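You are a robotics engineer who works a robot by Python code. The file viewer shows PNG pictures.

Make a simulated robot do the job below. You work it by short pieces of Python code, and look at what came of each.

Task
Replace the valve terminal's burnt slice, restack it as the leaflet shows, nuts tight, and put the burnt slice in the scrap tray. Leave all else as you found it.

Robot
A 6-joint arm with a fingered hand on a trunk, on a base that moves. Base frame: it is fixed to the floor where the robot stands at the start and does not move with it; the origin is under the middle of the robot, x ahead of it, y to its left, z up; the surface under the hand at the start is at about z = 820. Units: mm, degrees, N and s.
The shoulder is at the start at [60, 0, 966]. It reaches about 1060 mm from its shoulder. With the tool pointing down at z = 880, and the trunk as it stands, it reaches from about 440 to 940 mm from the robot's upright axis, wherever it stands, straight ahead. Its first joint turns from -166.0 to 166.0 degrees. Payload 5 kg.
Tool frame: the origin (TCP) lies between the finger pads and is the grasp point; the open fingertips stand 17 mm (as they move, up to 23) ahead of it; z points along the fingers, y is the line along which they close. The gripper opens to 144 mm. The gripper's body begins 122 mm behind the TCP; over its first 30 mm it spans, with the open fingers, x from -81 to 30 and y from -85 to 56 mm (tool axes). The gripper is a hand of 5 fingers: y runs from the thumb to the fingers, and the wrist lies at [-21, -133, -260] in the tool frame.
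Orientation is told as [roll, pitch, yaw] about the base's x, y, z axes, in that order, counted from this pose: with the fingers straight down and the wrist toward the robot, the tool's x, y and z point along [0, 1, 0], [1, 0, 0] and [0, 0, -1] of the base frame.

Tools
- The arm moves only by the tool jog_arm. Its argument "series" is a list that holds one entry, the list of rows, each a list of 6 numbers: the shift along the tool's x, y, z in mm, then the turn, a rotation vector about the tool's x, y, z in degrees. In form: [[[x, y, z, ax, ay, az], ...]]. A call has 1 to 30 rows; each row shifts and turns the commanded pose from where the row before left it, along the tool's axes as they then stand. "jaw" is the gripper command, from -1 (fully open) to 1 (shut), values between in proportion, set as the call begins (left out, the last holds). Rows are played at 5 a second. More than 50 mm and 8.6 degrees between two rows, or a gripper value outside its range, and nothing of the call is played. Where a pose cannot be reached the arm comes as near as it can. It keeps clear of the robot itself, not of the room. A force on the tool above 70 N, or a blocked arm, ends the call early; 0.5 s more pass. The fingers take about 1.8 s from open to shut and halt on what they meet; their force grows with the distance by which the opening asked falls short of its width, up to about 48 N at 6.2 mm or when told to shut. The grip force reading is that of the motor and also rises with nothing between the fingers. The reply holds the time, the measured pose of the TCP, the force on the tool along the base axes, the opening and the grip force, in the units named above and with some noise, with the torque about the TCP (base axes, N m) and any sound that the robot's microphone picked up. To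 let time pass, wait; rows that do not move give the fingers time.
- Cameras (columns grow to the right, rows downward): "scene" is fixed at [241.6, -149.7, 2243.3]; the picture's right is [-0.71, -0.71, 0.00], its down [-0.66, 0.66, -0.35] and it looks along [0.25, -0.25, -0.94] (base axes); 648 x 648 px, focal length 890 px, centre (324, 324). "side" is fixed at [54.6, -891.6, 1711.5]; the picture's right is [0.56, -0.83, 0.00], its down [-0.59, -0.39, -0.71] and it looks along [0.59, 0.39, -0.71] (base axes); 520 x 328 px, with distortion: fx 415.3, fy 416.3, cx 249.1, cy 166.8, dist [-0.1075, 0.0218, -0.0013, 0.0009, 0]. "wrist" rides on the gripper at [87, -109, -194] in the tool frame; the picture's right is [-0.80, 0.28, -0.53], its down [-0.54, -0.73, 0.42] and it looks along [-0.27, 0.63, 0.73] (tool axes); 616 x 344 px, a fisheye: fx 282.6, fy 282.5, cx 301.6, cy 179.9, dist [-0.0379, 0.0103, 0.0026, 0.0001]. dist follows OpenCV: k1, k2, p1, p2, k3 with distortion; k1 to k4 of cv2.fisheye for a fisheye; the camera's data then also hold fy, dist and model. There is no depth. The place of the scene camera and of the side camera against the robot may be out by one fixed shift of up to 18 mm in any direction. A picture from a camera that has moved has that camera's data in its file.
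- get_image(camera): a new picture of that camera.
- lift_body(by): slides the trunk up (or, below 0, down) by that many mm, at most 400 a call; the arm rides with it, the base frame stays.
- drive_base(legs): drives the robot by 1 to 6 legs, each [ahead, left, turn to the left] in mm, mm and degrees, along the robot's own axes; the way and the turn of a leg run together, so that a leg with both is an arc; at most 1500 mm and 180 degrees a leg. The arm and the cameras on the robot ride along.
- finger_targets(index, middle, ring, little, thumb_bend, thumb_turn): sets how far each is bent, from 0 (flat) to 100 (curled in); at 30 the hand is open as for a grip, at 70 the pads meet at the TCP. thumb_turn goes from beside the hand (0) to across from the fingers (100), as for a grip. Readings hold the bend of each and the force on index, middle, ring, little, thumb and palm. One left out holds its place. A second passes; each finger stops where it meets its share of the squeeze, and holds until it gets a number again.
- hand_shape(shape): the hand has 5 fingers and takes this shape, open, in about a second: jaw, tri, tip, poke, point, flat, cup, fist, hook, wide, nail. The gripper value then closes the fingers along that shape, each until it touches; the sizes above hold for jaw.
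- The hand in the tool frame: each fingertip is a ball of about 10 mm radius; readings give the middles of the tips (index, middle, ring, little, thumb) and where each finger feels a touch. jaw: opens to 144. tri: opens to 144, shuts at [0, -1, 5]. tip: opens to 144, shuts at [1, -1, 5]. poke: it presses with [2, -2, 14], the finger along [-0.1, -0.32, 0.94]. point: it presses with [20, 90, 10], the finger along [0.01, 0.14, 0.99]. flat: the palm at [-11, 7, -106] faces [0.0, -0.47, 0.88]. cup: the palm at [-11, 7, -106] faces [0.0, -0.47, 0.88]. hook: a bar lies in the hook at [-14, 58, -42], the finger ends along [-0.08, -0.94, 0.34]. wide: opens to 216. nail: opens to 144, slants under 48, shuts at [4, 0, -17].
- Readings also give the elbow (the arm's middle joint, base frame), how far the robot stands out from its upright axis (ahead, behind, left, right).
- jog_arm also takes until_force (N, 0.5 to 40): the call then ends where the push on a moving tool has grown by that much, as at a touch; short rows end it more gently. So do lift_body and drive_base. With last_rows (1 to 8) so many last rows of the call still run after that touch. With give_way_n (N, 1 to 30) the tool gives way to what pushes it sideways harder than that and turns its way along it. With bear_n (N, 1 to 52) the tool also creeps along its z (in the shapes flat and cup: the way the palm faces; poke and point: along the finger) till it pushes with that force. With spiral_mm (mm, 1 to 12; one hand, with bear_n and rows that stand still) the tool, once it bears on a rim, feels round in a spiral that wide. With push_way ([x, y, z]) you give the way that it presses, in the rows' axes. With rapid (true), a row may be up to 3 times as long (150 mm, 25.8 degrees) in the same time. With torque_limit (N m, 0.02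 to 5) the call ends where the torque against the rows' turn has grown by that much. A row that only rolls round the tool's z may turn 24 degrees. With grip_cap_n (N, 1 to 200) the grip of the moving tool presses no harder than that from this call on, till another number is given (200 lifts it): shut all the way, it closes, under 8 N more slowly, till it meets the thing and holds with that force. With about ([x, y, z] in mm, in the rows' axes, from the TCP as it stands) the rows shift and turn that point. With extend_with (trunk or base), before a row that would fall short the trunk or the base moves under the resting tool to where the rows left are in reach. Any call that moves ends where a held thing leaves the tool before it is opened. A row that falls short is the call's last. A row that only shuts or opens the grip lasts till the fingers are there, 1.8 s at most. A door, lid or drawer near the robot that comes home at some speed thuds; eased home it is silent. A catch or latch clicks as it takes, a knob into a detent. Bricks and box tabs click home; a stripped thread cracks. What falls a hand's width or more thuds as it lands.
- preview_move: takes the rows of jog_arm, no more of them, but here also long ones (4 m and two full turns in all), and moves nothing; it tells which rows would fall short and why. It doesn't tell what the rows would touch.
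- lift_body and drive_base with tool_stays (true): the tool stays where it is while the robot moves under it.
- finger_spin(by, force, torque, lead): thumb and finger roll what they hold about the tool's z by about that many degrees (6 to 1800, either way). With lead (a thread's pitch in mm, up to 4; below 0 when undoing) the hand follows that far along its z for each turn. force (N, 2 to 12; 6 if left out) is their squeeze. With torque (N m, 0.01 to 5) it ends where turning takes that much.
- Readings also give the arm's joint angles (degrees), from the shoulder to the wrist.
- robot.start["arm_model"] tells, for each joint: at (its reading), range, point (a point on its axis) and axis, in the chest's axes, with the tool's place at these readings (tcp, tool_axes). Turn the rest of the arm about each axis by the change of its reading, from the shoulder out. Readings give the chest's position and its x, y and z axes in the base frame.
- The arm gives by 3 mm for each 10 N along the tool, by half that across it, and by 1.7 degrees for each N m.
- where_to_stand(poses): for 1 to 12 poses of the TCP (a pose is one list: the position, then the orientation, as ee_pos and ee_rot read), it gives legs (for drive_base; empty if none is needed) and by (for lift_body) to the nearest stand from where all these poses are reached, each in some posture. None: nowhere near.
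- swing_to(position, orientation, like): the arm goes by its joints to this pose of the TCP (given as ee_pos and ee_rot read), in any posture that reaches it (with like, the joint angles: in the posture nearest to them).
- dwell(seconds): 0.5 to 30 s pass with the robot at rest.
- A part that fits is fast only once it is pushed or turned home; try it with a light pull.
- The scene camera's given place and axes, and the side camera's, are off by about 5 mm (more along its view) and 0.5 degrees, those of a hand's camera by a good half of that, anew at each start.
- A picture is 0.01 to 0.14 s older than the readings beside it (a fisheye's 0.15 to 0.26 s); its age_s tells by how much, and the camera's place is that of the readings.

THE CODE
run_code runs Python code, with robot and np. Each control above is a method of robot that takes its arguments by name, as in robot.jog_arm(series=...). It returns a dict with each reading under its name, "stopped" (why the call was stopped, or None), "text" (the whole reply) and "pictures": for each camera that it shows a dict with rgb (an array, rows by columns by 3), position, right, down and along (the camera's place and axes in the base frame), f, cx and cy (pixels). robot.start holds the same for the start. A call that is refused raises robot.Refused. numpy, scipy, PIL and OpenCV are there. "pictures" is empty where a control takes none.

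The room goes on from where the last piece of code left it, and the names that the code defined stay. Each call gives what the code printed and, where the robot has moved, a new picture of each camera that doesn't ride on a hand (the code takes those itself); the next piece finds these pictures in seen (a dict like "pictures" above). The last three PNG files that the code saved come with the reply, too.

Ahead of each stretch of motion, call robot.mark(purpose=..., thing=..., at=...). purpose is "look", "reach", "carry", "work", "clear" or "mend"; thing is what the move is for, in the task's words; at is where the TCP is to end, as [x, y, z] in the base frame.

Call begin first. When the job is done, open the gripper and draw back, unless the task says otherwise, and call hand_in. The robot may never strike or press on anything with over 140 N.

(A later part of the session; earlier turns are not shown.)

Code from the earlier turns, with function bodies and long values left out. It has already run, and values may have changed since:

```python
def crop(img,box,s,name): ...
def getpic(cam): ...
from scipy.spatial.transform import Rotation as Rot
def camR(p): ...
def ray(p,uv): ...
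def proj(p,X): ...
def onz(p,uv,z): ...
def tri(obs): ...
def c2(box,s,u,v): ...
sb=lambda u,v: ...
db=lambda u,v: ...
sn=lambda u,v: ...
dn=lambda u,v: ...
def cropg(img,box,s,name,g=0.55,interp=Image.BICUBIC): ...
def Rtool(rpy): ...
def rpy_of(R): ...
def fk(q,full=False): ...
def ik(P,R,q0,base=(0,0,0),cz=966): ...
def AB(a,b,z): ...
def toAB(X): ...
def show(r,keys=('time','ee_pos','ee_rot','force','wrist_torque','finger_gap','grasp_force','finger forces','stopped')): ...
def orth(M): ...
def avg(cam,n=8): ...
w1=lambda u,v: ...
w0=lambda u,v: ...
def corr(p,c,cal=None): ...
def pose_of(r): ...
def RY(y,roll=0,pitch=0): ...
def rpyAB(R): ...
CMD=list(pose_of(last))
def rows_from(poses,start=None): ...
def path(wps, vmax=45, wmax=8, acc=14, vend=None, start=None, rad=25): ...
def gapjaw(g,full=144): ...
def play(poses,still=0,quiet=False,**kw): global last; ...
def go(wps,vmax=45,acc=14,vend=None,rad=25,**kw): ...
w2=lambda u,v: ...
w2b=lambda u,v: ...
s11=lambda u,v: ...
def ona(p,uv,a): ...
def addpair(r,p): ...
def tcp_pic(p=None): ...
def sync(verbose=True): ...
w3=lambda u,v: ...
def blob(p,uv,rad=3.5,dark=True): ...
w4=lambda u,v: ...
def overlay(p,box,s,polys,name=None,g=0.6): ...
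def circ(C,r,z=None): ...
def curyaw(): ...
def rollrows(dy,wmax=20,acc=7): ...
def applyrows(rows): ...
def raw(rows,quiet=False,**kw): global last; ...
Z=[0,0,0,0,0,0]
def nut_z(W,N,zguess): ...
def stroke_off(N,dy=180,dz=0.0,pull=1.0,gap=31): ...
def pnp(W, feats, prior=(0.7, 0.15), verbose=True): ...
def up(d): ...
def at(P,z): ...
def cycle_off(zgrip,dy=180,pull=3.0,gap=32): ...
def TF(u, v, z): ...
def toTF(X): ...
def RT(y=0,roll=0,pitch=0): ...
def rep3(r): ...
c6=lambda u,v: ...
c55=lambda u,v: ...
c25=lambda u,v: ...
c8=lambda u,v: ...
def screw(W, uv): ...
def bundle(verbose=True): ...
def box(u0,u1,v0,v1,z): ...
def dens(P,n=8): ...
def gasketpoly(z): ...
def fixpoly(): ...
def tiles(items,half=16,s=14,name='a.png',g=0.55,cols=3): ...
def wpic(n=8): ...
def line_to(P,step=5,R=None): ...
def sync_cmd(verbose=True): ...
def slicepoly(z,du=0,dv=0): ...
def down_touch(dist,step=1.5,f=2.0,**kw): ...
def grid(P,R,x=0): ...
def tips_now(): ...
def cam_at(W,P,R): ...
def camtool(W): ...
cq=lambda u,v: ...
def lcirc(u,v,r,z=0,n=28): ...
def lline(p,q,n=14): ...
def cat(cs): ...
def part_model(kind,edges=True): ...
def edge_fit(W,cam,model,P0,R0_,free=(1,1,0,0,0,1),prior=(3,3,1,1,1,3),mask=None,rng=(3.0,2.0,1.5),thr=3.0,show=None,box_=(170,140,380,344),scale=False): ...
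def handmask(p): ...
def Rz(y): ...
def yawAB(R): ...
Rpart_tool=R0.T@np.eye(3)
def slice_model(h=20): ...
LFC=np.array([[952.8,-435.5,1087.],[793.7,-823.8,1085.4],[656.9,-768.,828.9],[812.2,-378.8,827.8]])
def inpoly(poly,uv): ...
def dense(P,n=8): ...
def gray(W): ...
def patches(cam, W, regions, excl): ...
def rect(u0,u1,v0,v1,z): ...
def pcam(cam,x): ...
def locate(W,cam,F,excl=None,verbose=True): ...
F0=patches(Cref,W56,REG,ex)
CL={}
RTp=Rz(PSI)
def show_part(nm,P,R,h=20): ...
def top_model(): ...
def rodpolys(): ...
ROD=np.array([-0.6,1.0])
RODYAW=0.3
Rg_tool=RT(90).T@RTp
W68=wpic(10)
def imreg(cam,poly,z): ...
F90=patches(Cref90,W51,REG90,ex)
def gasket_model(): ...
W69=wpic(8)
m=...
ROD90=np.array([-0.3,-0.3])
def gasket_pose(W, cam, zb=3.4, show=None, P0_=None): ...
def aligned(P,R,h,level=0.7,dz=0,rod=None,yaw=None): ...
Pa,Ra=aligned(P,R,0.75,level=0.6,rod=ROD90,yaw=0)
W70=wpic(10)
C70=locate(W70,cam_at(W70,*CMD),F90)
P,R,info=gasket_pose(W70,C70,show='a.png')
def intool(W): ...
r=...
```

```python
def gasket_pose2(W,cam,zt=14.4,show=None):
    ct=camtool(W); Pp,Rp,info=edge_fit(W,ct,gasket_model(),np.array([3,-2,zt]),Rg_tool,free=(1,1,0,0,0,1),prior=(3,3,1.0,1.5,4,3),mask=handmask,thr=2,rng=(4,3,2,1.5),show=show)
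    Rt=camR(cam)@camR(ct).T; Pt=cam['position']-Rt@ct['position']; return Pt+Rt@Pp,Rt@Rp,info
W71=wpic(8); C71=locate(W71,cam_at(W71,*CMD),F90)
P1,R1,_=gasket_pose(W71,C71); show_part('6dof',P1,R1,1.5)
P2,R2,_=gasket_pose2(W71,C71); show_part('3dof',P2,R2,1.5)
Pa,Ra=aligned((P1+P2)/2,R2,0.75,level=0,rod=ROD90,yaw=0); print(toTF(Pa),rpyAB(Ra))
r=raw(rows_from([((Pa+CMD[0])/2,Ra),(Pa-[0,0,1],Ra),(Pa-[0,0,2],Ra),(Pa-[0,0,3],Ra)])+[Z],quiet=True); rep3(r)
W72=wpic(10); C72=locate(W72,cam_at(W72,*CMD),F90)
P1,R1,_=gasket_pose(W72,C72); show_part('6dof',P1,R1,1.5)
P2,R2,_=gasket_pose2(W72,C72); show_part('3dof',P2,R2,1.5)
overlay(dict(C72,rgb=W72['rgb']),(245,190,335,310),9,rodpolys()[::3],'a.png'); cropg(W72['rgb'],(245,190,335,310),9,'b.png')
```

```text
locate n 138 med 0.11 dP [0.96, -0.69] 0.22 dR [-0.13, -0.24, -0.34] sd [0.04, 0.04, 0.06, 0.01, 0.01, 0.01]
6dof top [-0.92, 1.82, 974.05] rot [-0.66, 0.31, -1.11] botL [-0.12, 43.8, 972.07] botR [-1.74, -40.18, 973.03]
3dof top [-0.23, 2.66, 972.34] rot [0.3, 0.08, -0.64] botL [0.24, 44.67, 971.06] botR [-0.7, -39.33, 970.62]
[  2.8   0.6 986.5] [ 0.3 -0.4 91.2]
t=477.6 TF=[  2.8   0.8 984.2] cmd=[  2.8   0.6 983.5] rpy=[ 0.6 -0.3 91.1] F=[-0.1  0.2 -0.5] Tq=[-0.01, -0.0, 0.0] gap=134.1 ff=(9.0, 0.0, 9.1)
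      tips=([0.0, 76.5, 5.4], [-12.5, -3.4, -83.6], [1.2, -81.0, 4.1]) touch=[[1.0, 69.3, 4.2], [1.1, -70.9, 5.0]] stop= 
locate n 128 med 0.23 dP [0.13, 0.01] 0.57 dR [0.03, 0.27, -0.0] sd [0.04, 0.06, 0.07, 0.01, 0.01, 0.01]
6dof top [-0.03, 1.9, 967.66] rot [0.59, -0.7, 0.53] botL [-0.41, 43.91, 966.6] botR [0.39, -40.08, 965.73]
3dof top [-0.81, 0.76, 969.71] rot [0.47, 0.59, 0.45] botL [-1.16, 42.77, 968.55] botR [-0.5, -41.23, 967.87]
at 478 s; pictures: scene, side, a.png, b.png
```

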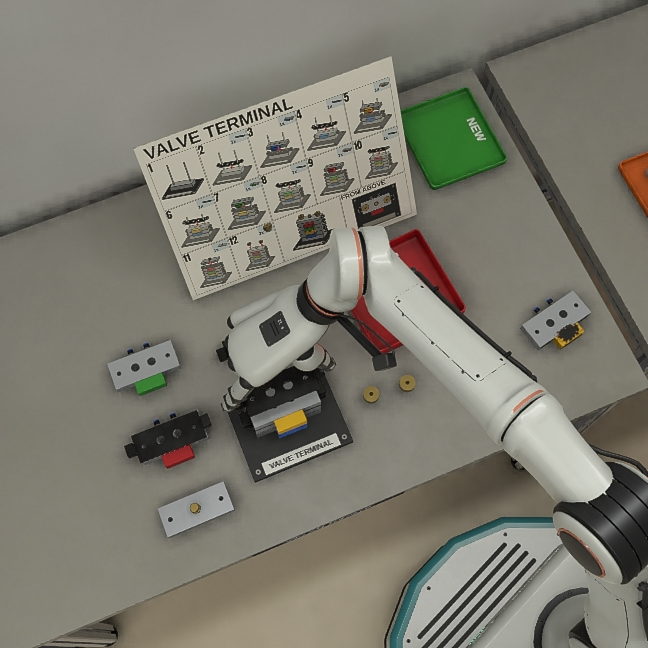

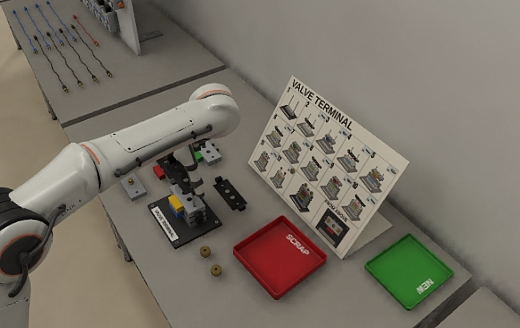

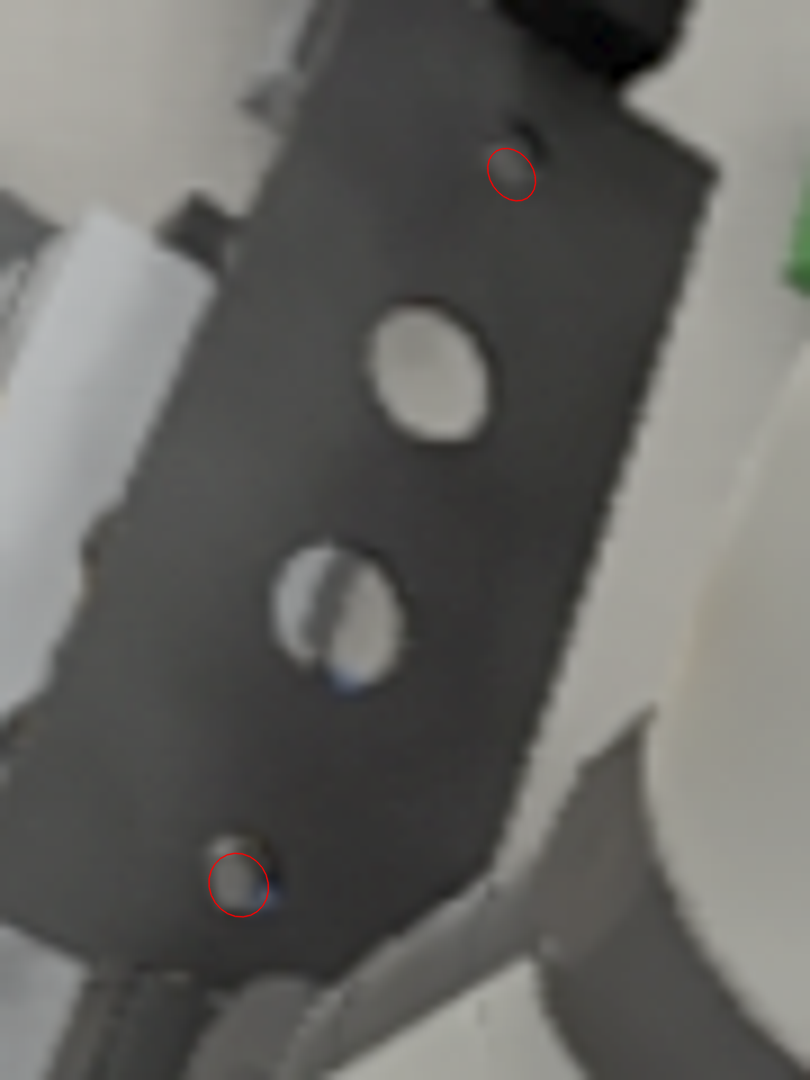

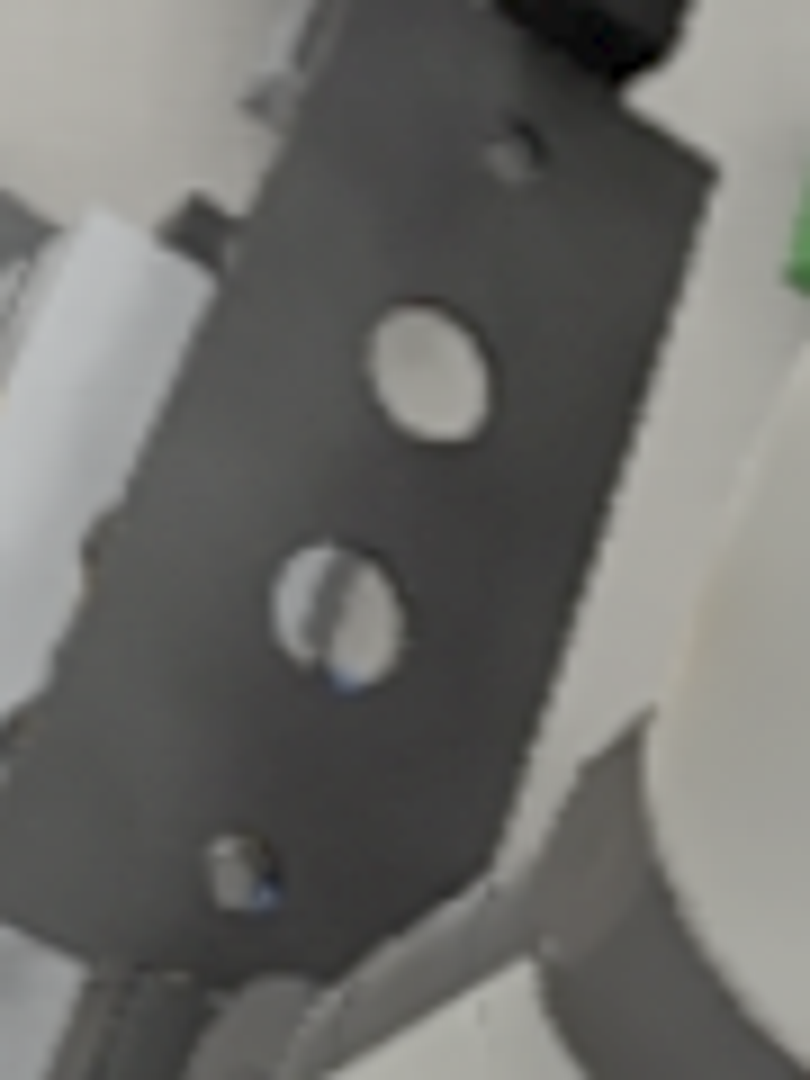

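```python
def slide(P0_,R_,steps,f,first=None):
    poses=([first] if first else [])+[(P0_-[0,0,d],R_) for d in np.cumsum(steps)]
    r=raw(rows_from(poses),until_force=f,quiet=True)
    if r['stopped']: CMD[:]=[at(P0_,r['ee_pos'][2]),R_]; sync_cmd()
    rep3(r); return r
duv=lambda u,v:TF(u,v,0)-TF(0,0,0)
Rzw=lambda d:Rot.from_euler('z',d,degrees=True).as_matrix()
r=slide(CMD[0]+duv(0.2,-1.1),Rzw(-0.3)@CMD[1],[0.2,0.8,1,1.2,1.5,1.5,2,2,2.5,3],2.5)
W73=wpic(6); cropg(W73['rgb'],(215,170,365,330),7,'a.png'); print(intool(W73))
```

```text
t=479.9 TF=[  3.    0.3 968.1] cmd=[  3.   -0.5 967.8] rpy=[ 0.3 -0.4 90.8] F=[-0.5 -0.5 -0.1] Tq=[0.01, 0.04, -0.02] gap=131.9 ff=(8.8, 0.0, 9.1)
      tips=([0.0, 76.5, 5.4], [-12.5, -3.4, -83.6], [1.0, -80.2, 2.2]) touch=[[0.7, 69.1, 4.1], [0.1, -71.0, 3.1]] stop= 
(array([ 3.8, -0.1]), -0.08)
at 480 s; pictures: scene, side, a.png
```

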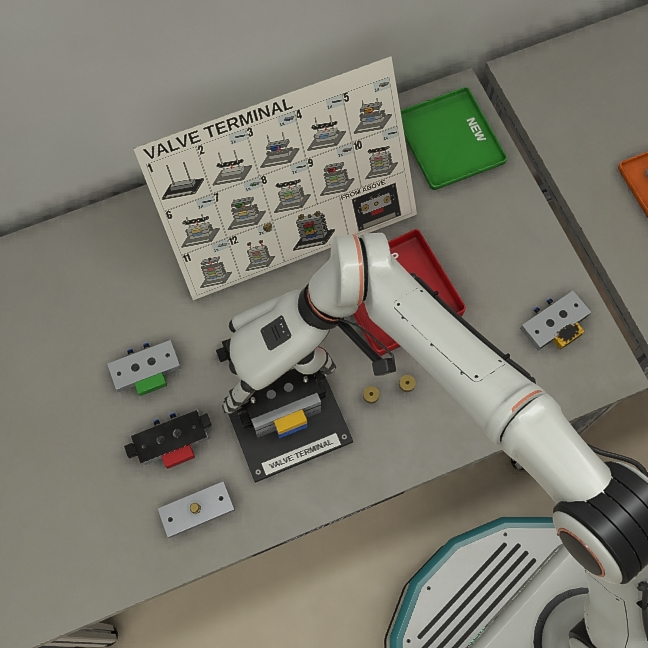

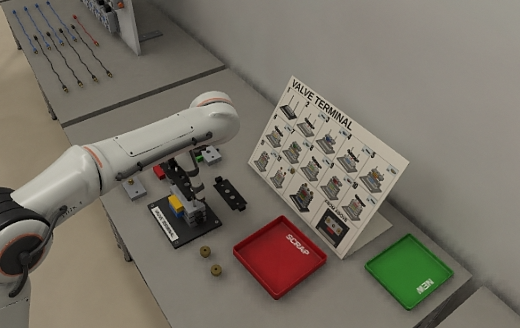

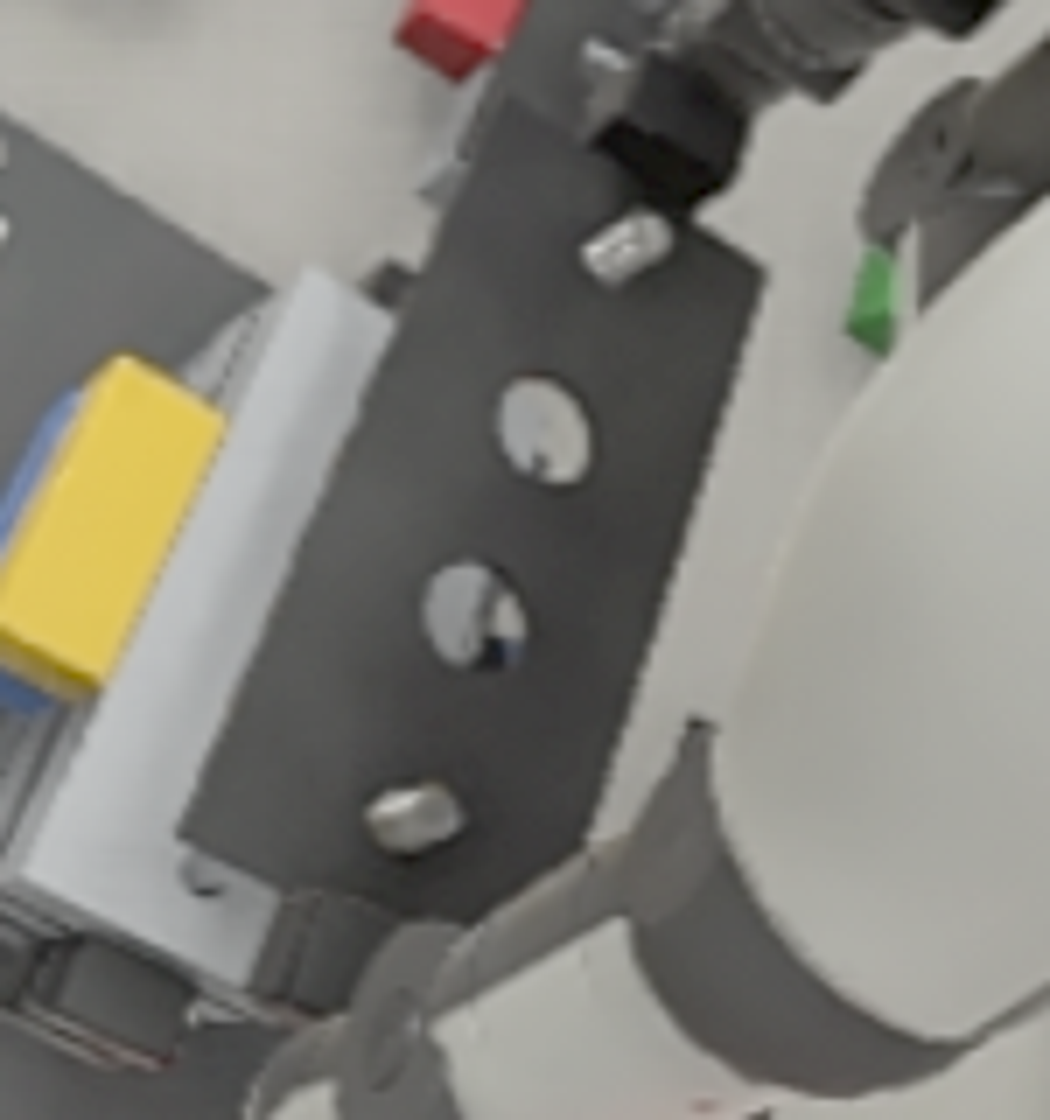

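```python
r=slide(CMD[0]+duv(0.2,0),CMD[1],[3,4]+[5]*8+[4,2.5,1.5,1.2,1.2,1.2],3.5)
W74=wpic(6); cropg(W74['rgb'],(170,140,380,344),5.5,'a.png'); print(intool(W74), r['finger forces'],r['touch'])
```

```text
cmd offset [-0.09, 1.0, 0.42] sd [0.47, 0.38, 0.45]
t=483.9 TF=[  3.8   0.4 910.3] cmd=[  3.2   0.5 910.7] rpy=[ 0.3 -0.1 90.8] F=[-0.3  0.1  2. ] Tq=[-0.08, -0.01, -0.08] gap=132.6 ff=(9.0, 0.1, 9.1)
      tips=([0.0, 76.5, 5.4], [-12.5, -3.4, -83.6], [0.1, -80.0, 2.8]) touch=[[1.4, 67.7, 3.6], [0.9, -72.3, 3.4]] stop=stopped in row 16: the force on the tool changed by as much as was ask 
(array([ 3.5, -0.6]), 0.12) [9.0, 0.1, 0.1, 0.1, 9.1, 0.1] [[1.4, 67.7, 3.6], None, None, None, [0.9, -72.3, 3.4]]
at 484 s; pictures: scene, side, a.png
```

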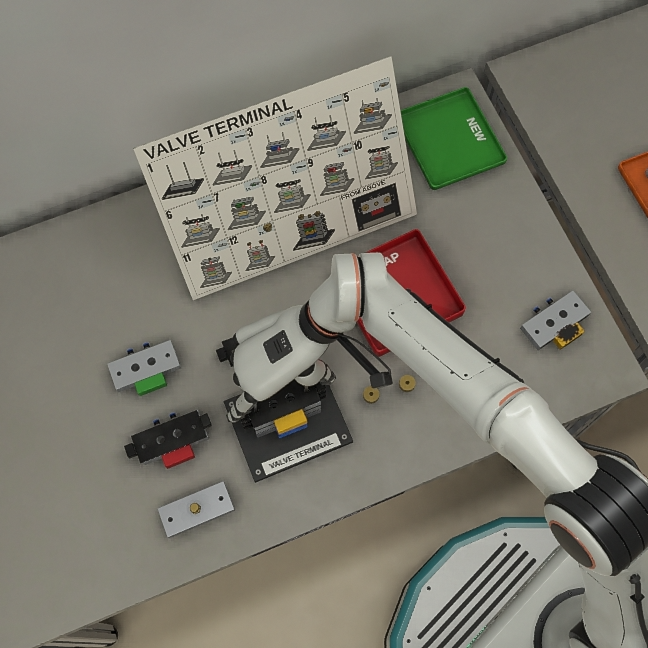

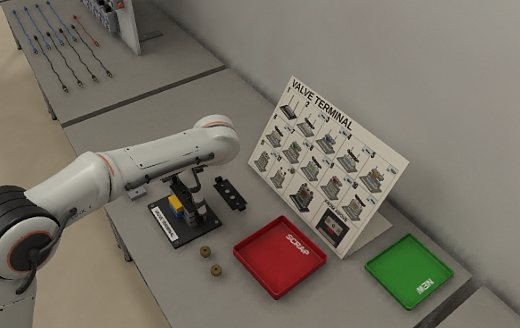

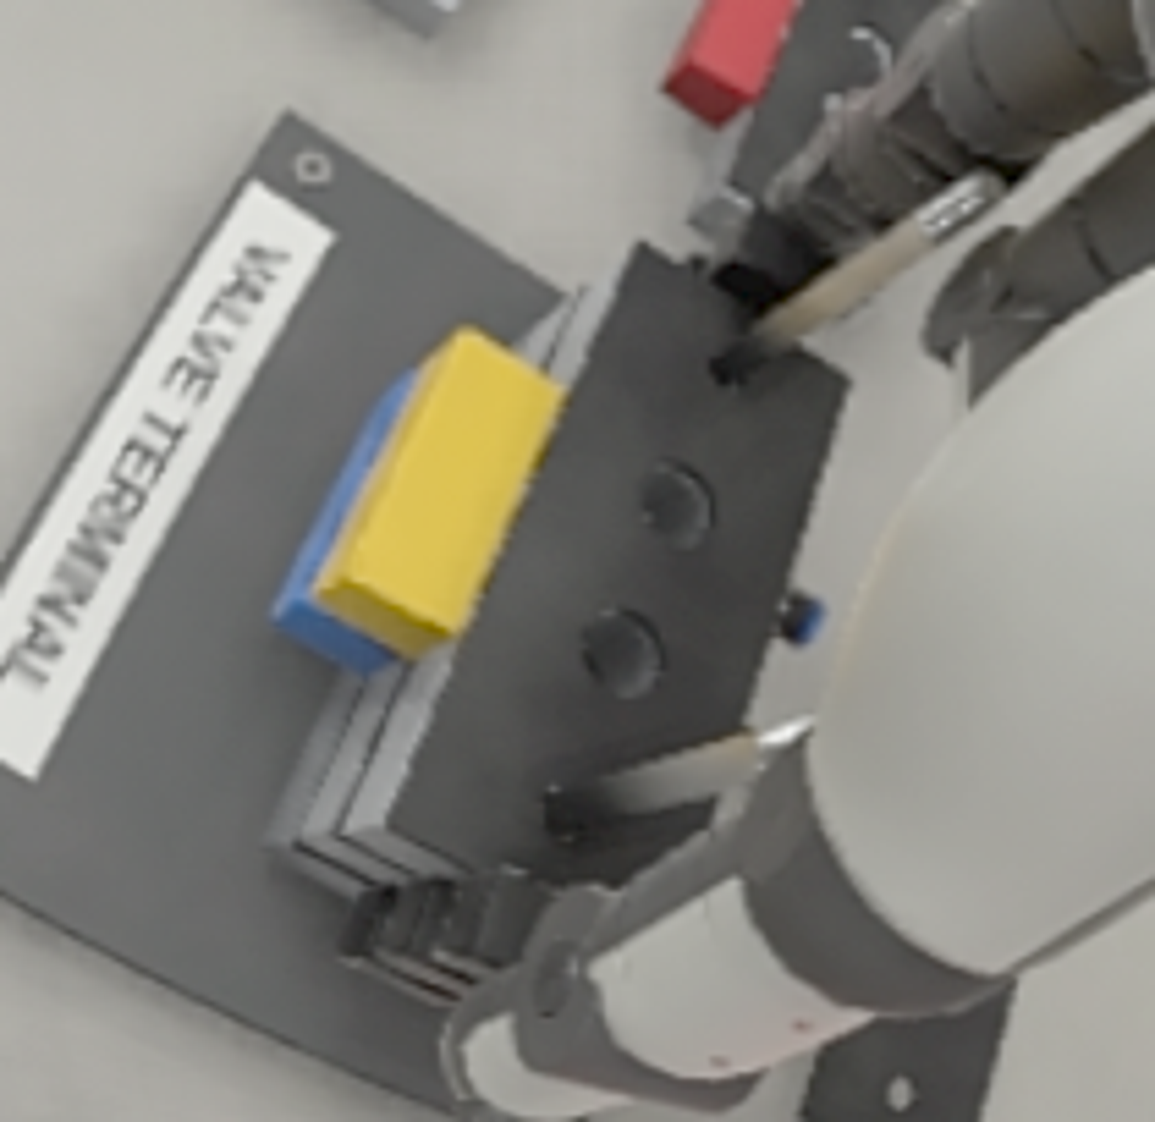

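```python
print(np.round([toTF(p) for p in LFC],0))
Pgr=TF(160.7-4.6,185.1+3.5,838.3)
poses=path([(at(CMD[0],997),RT(90)),(TF(85,110,997),RT(40)),(at(Pgr,900),RT(0)),(at(Pgr,876),RT(0))],vmax=45,acc=11,vend=6,rad=14)
print(len(poses),[(np.round(toTF(p)).tolist(),rpyAB(r)[2].round()) for p,r in poses])
pv=robot.preview_move(series=[rows_from(poses+[(Pgr,RT(0))])]); print(pv['text'][:300])
```

```text
[[ 393.   71. 1087.]
 [ 393. -349. 1085.]
 [ 245. -349.  829.]
 [ 241.   70.  828.]]
18 [([3.0, 1.0, 921.0], np.float64(91.0)), ([3.0, 1.0, 942.0], np.float64(91.0)), ([3.0, 1.0, 973.0], np.float64(91.0)), ([8.0, 8.0, 997.0], np.float64(87.0)), ([21.0, 24.0, 997.0], np.float64(80.0)), ([33.0, 41.0, 997.0], np.float64(72.0)), ([46.0, 57.0, 997.0], np.float64(64.0)), ([58.0, 74.0, 997.0], np.float64(57.0)), ([71.0, 91.0, 997.0], np.float64(49.0)), ([83.0, 107.0, 997.0], np.float64(42.0)), ([96.0, 122.0, 982.0], np.float64(34.0)), ([110.0, 137.0, 963.0], np.float64(27.0)), ([123.0, 152.0, 945.0], np.float64(19.0)), ([137.0, 167.0, 926.0], np.float64(11.0)), ([148.0, 180.0, 911.0], np.float64(5.0)), ([155.0, 188.0, 897.0], np.float64(0.0)), ([156.0, 189.0, 882.0], np.float64(0.0)), ([156.0, 189.0, 876.0], np.float64(0.0))]
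every row is in reach
fingertips at the last pose, as now bent (base frame): [[850.0, -267.0, 833.0], [771.0, -247.0, 922.0], [759.0, -267.0, 931.0], [751.0, -282.0, 938.0], [704.0, -207.0, 835.0]]
at 484 s; pictures: scene, side
```

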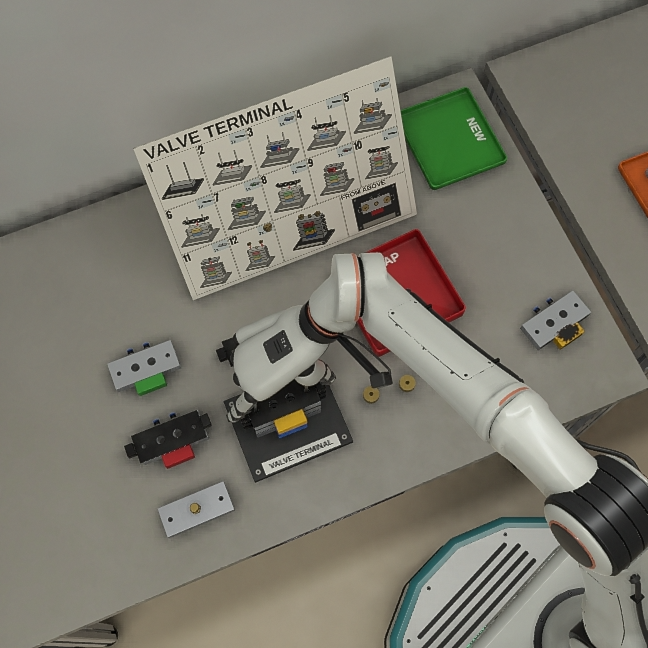

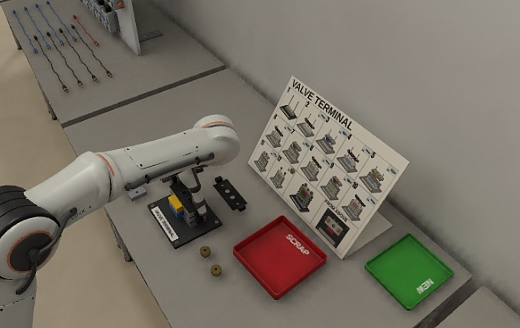

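```python
robot.mark(purpose='clear',thing='gasket',at=at(CMD[0],997).tolist())
r=raw([Z],jaw=-1,quiet=True); rep3(r)
poses=path([(at(CMD[0],997),RT(90)),(TF(85,110,997),RT(40)),(at(Pgr,900),RT(0)),(at(Pgr,876),RT(0))],vmax=45,acc=7,vend=6,rad=14)
robot.mark(purpose='reach',thing='green slice',at=Pgr.tolist())
r=play(poses,quiet=True); rep3(r)
r=robot.hand_shape(shape='jaw'); last=r; rep3(r)
W75=wpic(8)
P0t=np.array([-3.5,4.6,CMD[0][2]-840.7])
Pp,Rp,info=edge_fit(W75,camtool(W75),part_model('slice'),P0t,Rpart_tool,free=(1,1,0,0,0,1),mask=handmask,rng=(4,3,2,1.5),show='a.png')
print(np.round(Pp,2),info)
```

```text
t=485.1 TF=[  4.    0.1 909.8] cmd=[  3.2   0.5 910.7] rpy=[ 0.4 -0.4 90.9] F=[-0.3  0.4  0.7] Tq=[0.0, 0.0, 0.02] gap=138.6 ff=(0.0, 0.1, 0.0)
      tips=([-0.3, 80.5, 4.0], [-12.5, -3.4, -83.6], [2.1, -87.3, 1.4]) touch=[] stop= 
t=489.6 TF=[155.8 188.8 876.1] cmd=[156.1 188.6 876. ] rpy=[-0.2 -0.2  0.5] F=[ 0.3  0.  -0.1] Tq=[0.02, -0.01, 0.01] gap=133.1 ff=(0.1, 0.1, 0.1)
      tips=([-0.7, 81.1, 4.1], [-11.7, -4.8, -67.8], [0.1, -83.3, 1.9]) touch=[] stop= 
t=490.7 TF=[156.1 188.8 876. ] cmd=[156.1 188.6 876. ] rpy=[-0.1 -0.1  0.7] F=[ 0.7 -0.   0.2] Tq=[-0.0, -0.02, 0.0] gap=135.1 ff=(0.0, 0.1, 0.0)
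      tips=([7.2, 79.7, 4.8], [-16.4, 73.8, 5.4], [0.4, -82.2, 2.6]) touch=[] stop= 
[-3.4  5.4 35.3] {'n': 132, 'mad': 0.12, 'bias': [0.19, -0.17, 0.25, 0.2, 0.23, -0.35, -0.44, 0.0], 'd': [0.8, 0.08, -0.6]}
at 494 s; pictures: scene, side, a.png
```

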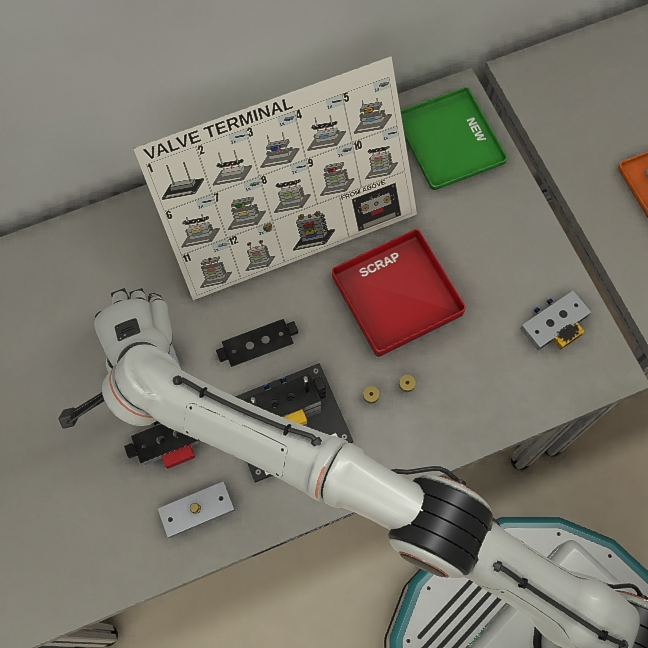

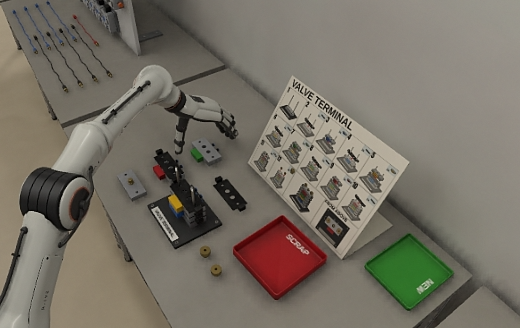

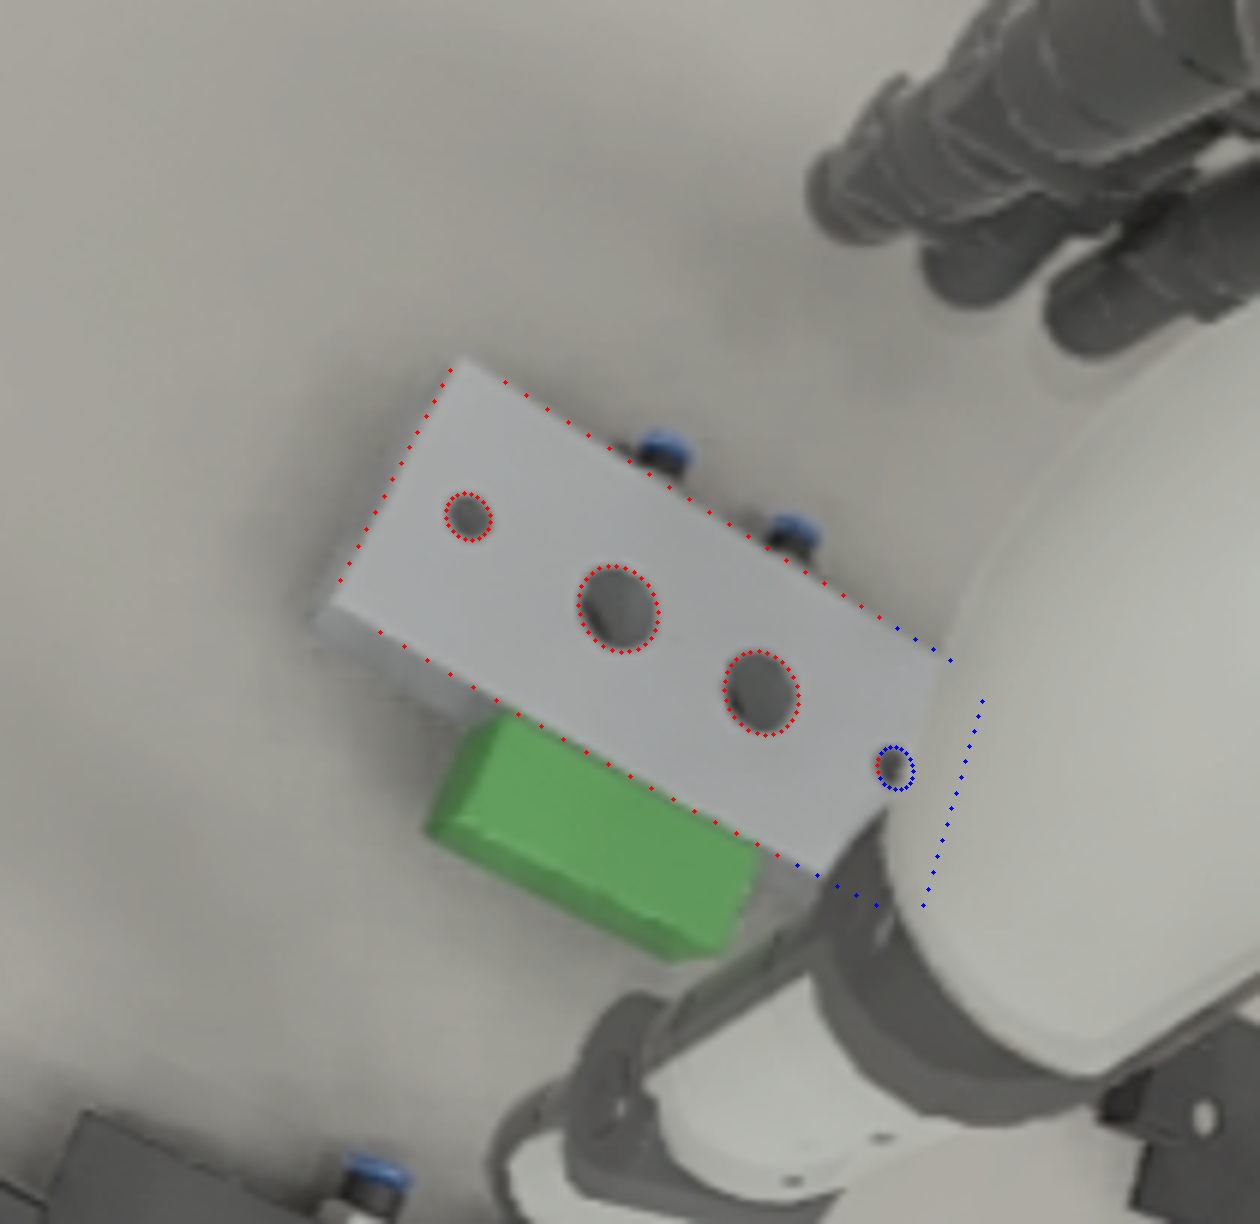

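```python
Pg=at(CMD[0]+CMD[1]@np.array([0.1,0.5,0]),838.2)
robot.mark(purpose='reach',thing='green slice',at=Pg.tolist())
r=play(path([(Pg,RT(-0.5))],vmax=8,acc=3,vend=1.5),quiet=True,jaw=gapjaw(104)); rep3(r)
r=raw([Z],jaw=1,grip_cap_n=22,quiet=True); rep3(r)
W76=wpic(8)
Pp,Rp,info=edge_fit(W76,camtool(W76),part_model('slice'),np.array([-3.6,5,-2.4]),Rpart_tool,free=(1,1,0,0,0,1),mask=handmask,show='a.png')
print(np.round(Pp,2),info)
```

```text
t=495.8 TF=[156.  188.6 837.1] cmd=[156.6 188.7 838.2] rpy=[-0.3 -0.1  0.2] F=[ 0.3  0.2 -0.1] Tq=[-0.01, -0.01, 0.03] gap=95.0 ff=(0.0, 0.1, 0.1)
      tips=([9.0, 57.1, 6.1], [-16.3, 60.6, 6.4], [-0.2, -53.1, 4.7]) touch=[] stop= 
t=497.4 TF=[155.8 188.6 837.1] cmd=[156.6 188.7 838.2] rpy=[-0.3 -0.1  0.2] F=[-0.   0.1  0.1] Tq=[-0.0, 0.03, -0.01] gap=75.5 ff=(5.2, 3.8, 9.2)
      tips=([9.0, 48.4, 6.1], [-15.5, 47.8, 6.3], [-0.5, -48.3, 4.1]) touch=[[8.4, 40.7, 6.1], [-14.8, 40.2, 5.9], [0.3, -39.8, 4.3]] stop= 
[-4.1  3.2 -2.4] {'n': 108, 'mad': 0.1, 'bias': [0.1, 0.0, 0.12, 0.04, 0.11, -0.16, -0.17, 0.0], 'd': [-1.8, -0.5, -0.12]}
at 497 s; pictures: scene, side, a.png
```

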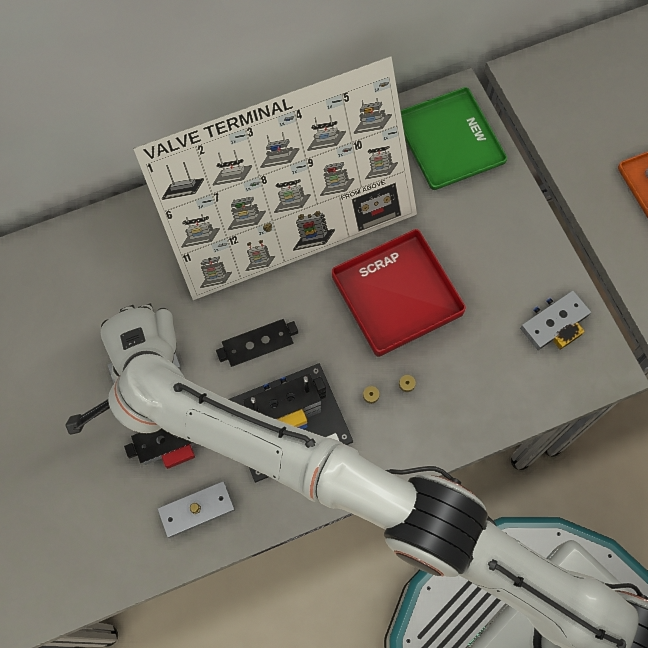

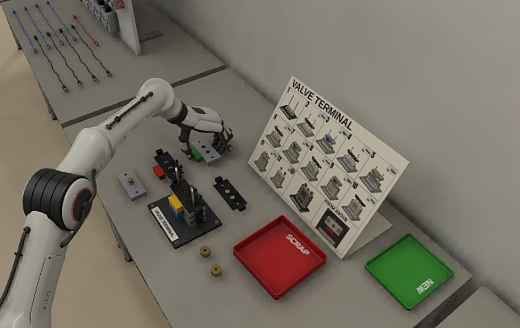

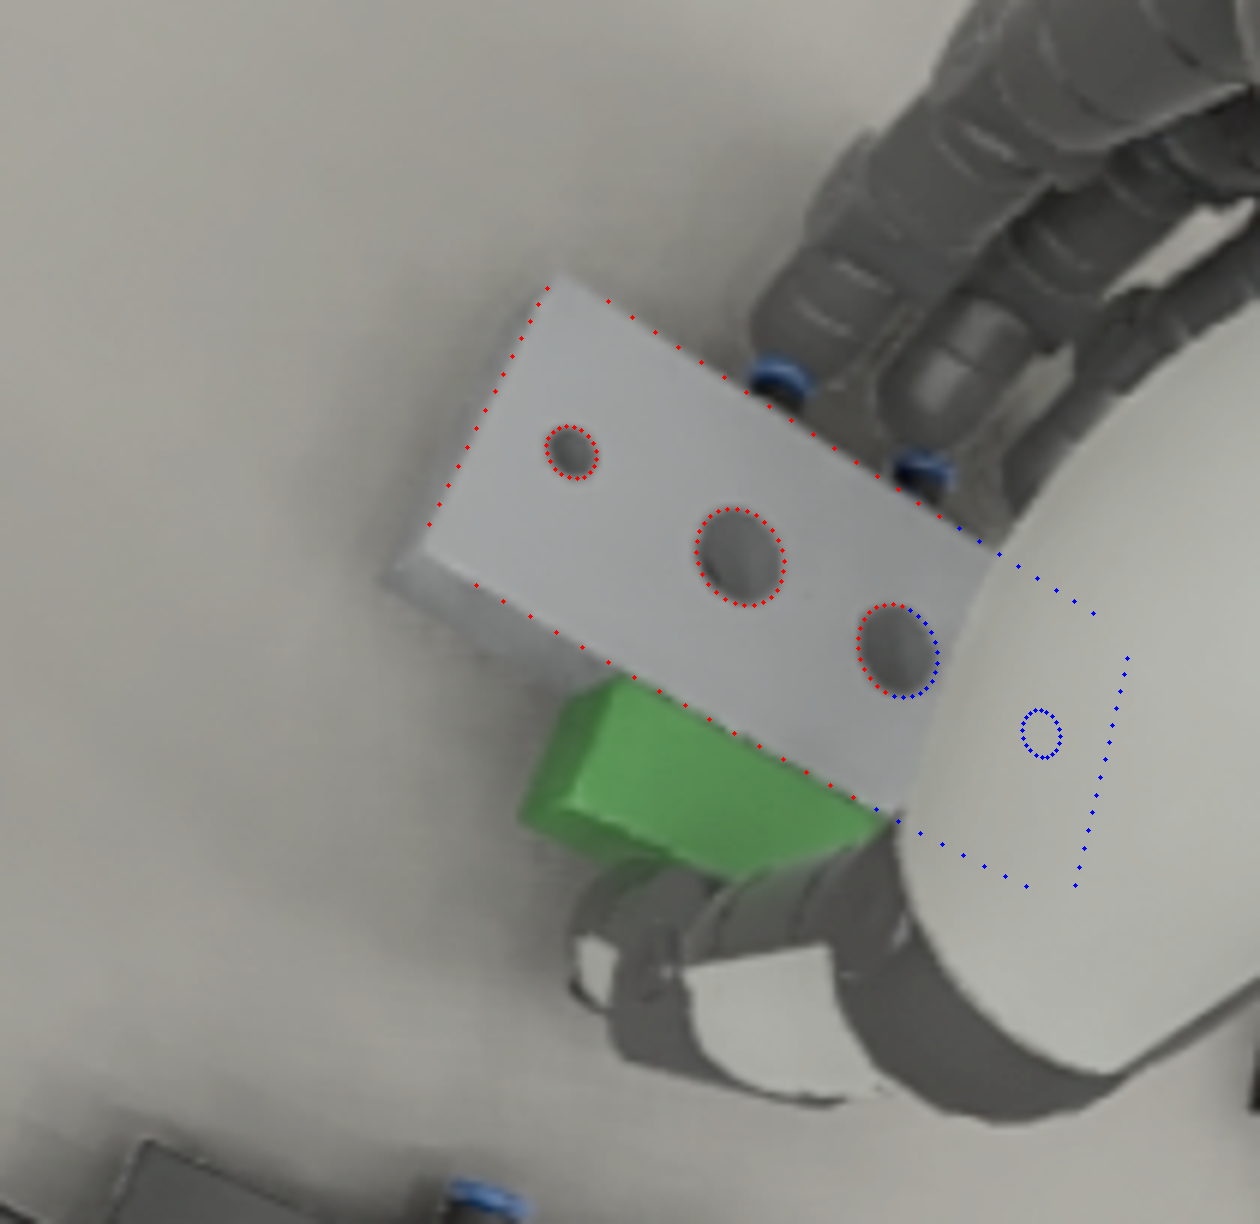

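```python
r=raw([Z,Z],jaw=1,grip_cap_n=22,quiet=True); rep3(r)
def held_slice(W,cam,show=None,t0=(-3.6,5,-2)):
    P,R,info=edge_fit(W,cam,slice_model(),W['cmd'][0]+W['cmd'][1]@np.array(t0),RTp,free=(1,1,1,1,1,1),prior=(3,3,2,3,3,3),mask=handmask,thr=1.5,rng=(4,3,2,1.5),show=show); show_part('held',P,R); print(info['n'],info['mad'],'in tool',np.round(W['cmd'][1].T@(P-W['cmd'][0]),1)); return P,R
if r['finger forces'][4]>15:
    Ph=TF(-4.4,4.2,990)
    robot.mark(purpose='carry',thing='green slice',at=at(Ph,913.5).tolist())
    poses=path([(CMD[0]+[0,0,45],CMD[1]),(TF(85,105,1003),RT(0)),(at(Ph,1002),RT(0)),(Ph,RT(0))],vmax=45,acc=11,vend=4,rad=30)
    print(len(poses),[np.round(toTF(p)).tolist() for p,_ in poses[-9:]])
    r=play(poses,still=3,quiet=True); rep3(r)
    W77=wpic(10); C77=locate(W77,cam_at(W77,*CMD),F0); P,R=held_slice(W77,C77,'a.png')
```

```text
t=498.1 TF=[155.9 188.7 837. ] cmd=[156.6 188.7 838.2] rpy=[-0.3 -0.1  0.2] F=[0.1 0.2 0.1] Tq=[0.02, 0.03, -0.02] gap=73.5 ff=(11.9, 7.2, 19.4)
      tips=([7.9, 48.3, 5.4], [-16.3, 49.0, 6.4], [0.9, -46.9, 4.3]) touch=[[7.6, 41.3, 5.7], [-16.4, 40.4, 5.8], [-0.2, -38.9, 4.3]] stop= 
12 [[130.0, 158.0, 927.0], [111.0, 136.0, 959.0], [92.0, 114.0, 989.0], [68.0, 86.0, 1003.0], [39.0, 54.0, 1002.0], [16.0, 27.0, 1002.0], [-0.0, 9.0, 1002.0], [-4.0, 4.0, 994.0], [-4.0, 4.0, 990.0]]
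t=501.2 TF=[ -4.5   4.  990.4] cmd=[ -4.4   4.2 990. ] rpy=[ 0.  -0.2  0.2] F=[ 0.4  0.2 -1.3] Tq=[0.06, 0.0, 0.0] gap=73.2 ff=(11.8, 7.1, 19.0)
      tips=([7.9, 48.3, 5.4], [-15.2, 47.7, 6.1], [-0.3, -46.8, 4.4]) touch=[[8.0, 41.5, 4.9], [-16.0, 41.1, 6.8], [-0.8, -39.3, 3.6]] stop= 
locate n 101 med 0.09 dP [-1.01, 0.39] -0.65 dR [-0.02, -0.19, 0.01] sd [0.04, 0.06, 0.1, 0.02, 0.02, 0.01]
held top [0.22, -0.04, 990.73] rot [0.36, -0.58, -0.73] botL [0.96, 42.08, 970.99] botR [-0.11, -41.92, 970.47]
128 0.11 in tool [-4.2  4.6 -0.7]
at 501 s; pictures: scene, side, a.png
```

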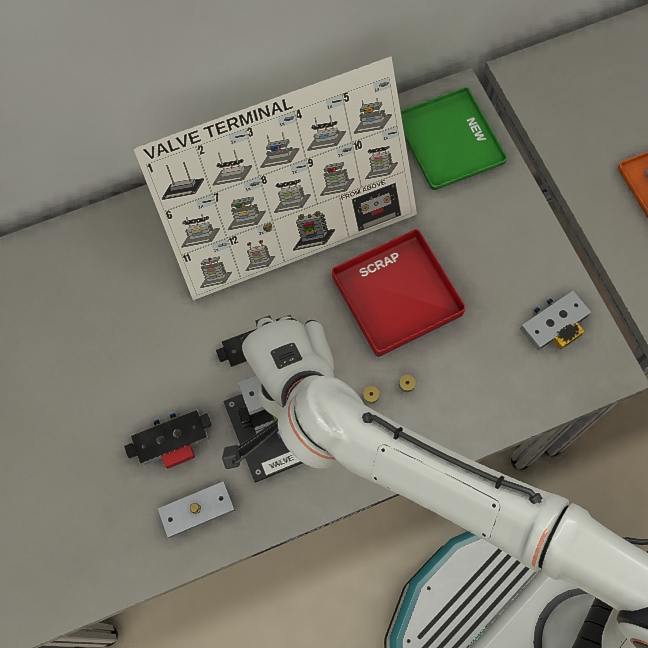

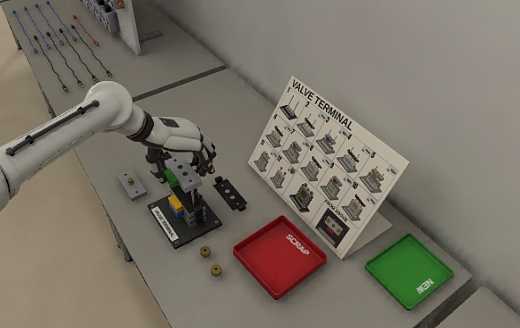

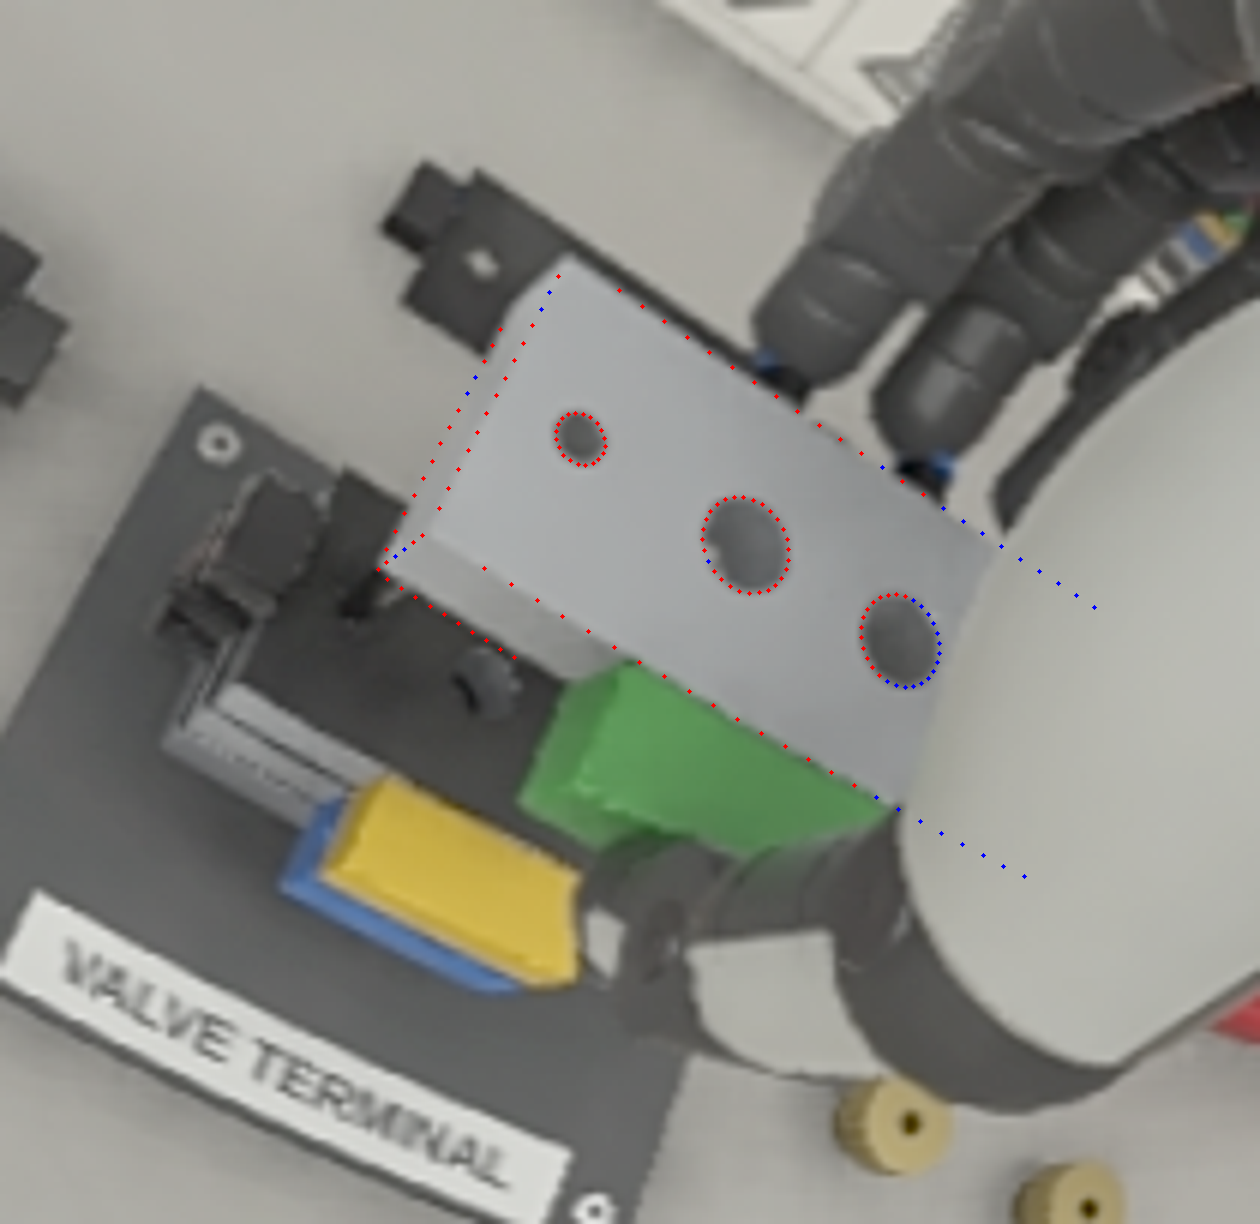

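```python
ROD=np.array([0.0,0.8]); RODYAW=0.25
Pa,Ra=aligned(P,R,20,level=0.6); print(toTF(Pa),rpyAB(Ra))
r=slide(Pa,Ra,[0.5,1,1.5,2,2,2,3,4]+[5]*11+[2.5,1.5,1.5,1.5,1.5],7)
W78=wpic(6); cropg(W78['rgb'],(130,100,430,344),4,'a.png')
P,R=held_slice(W78,cam_at(W78,*CMD))
```

```text
[ -4.8   4.9 990. ] [-0.2  0.3  1.4]
t=506.3 TF=[ -4.9   3.7 914.5] cmd=[ -4.8   4.9 910.5] rpy=[-0.3  0.2  1.2] F=[-1.7 -0.5  4.2] Tq=[0.02, -0.12, 0.02] gap=72.7 ff=(11.8, 8.0, 20.5)
      tips=([7.9, 48.3, 5.4], [-16.4, 48.4, 5.9], [-0.3, -46.8, 4.4]) touch=[[8.0, 41.1, 5.2], [-15.6, 41.2, 6.4], [0.3, -38.8, 4.4]] stop= 
held top [1.68, 0.11, 911.62] rot [-0.23, -0.65, 0.46] botL [1.57, 42.03, 891.45] botR [2.24, -41.97, 891.79]
126 0.12 in tool [-4.9  6.4 -1.1]
at 506 s; pictures: scene, side, a.png
```

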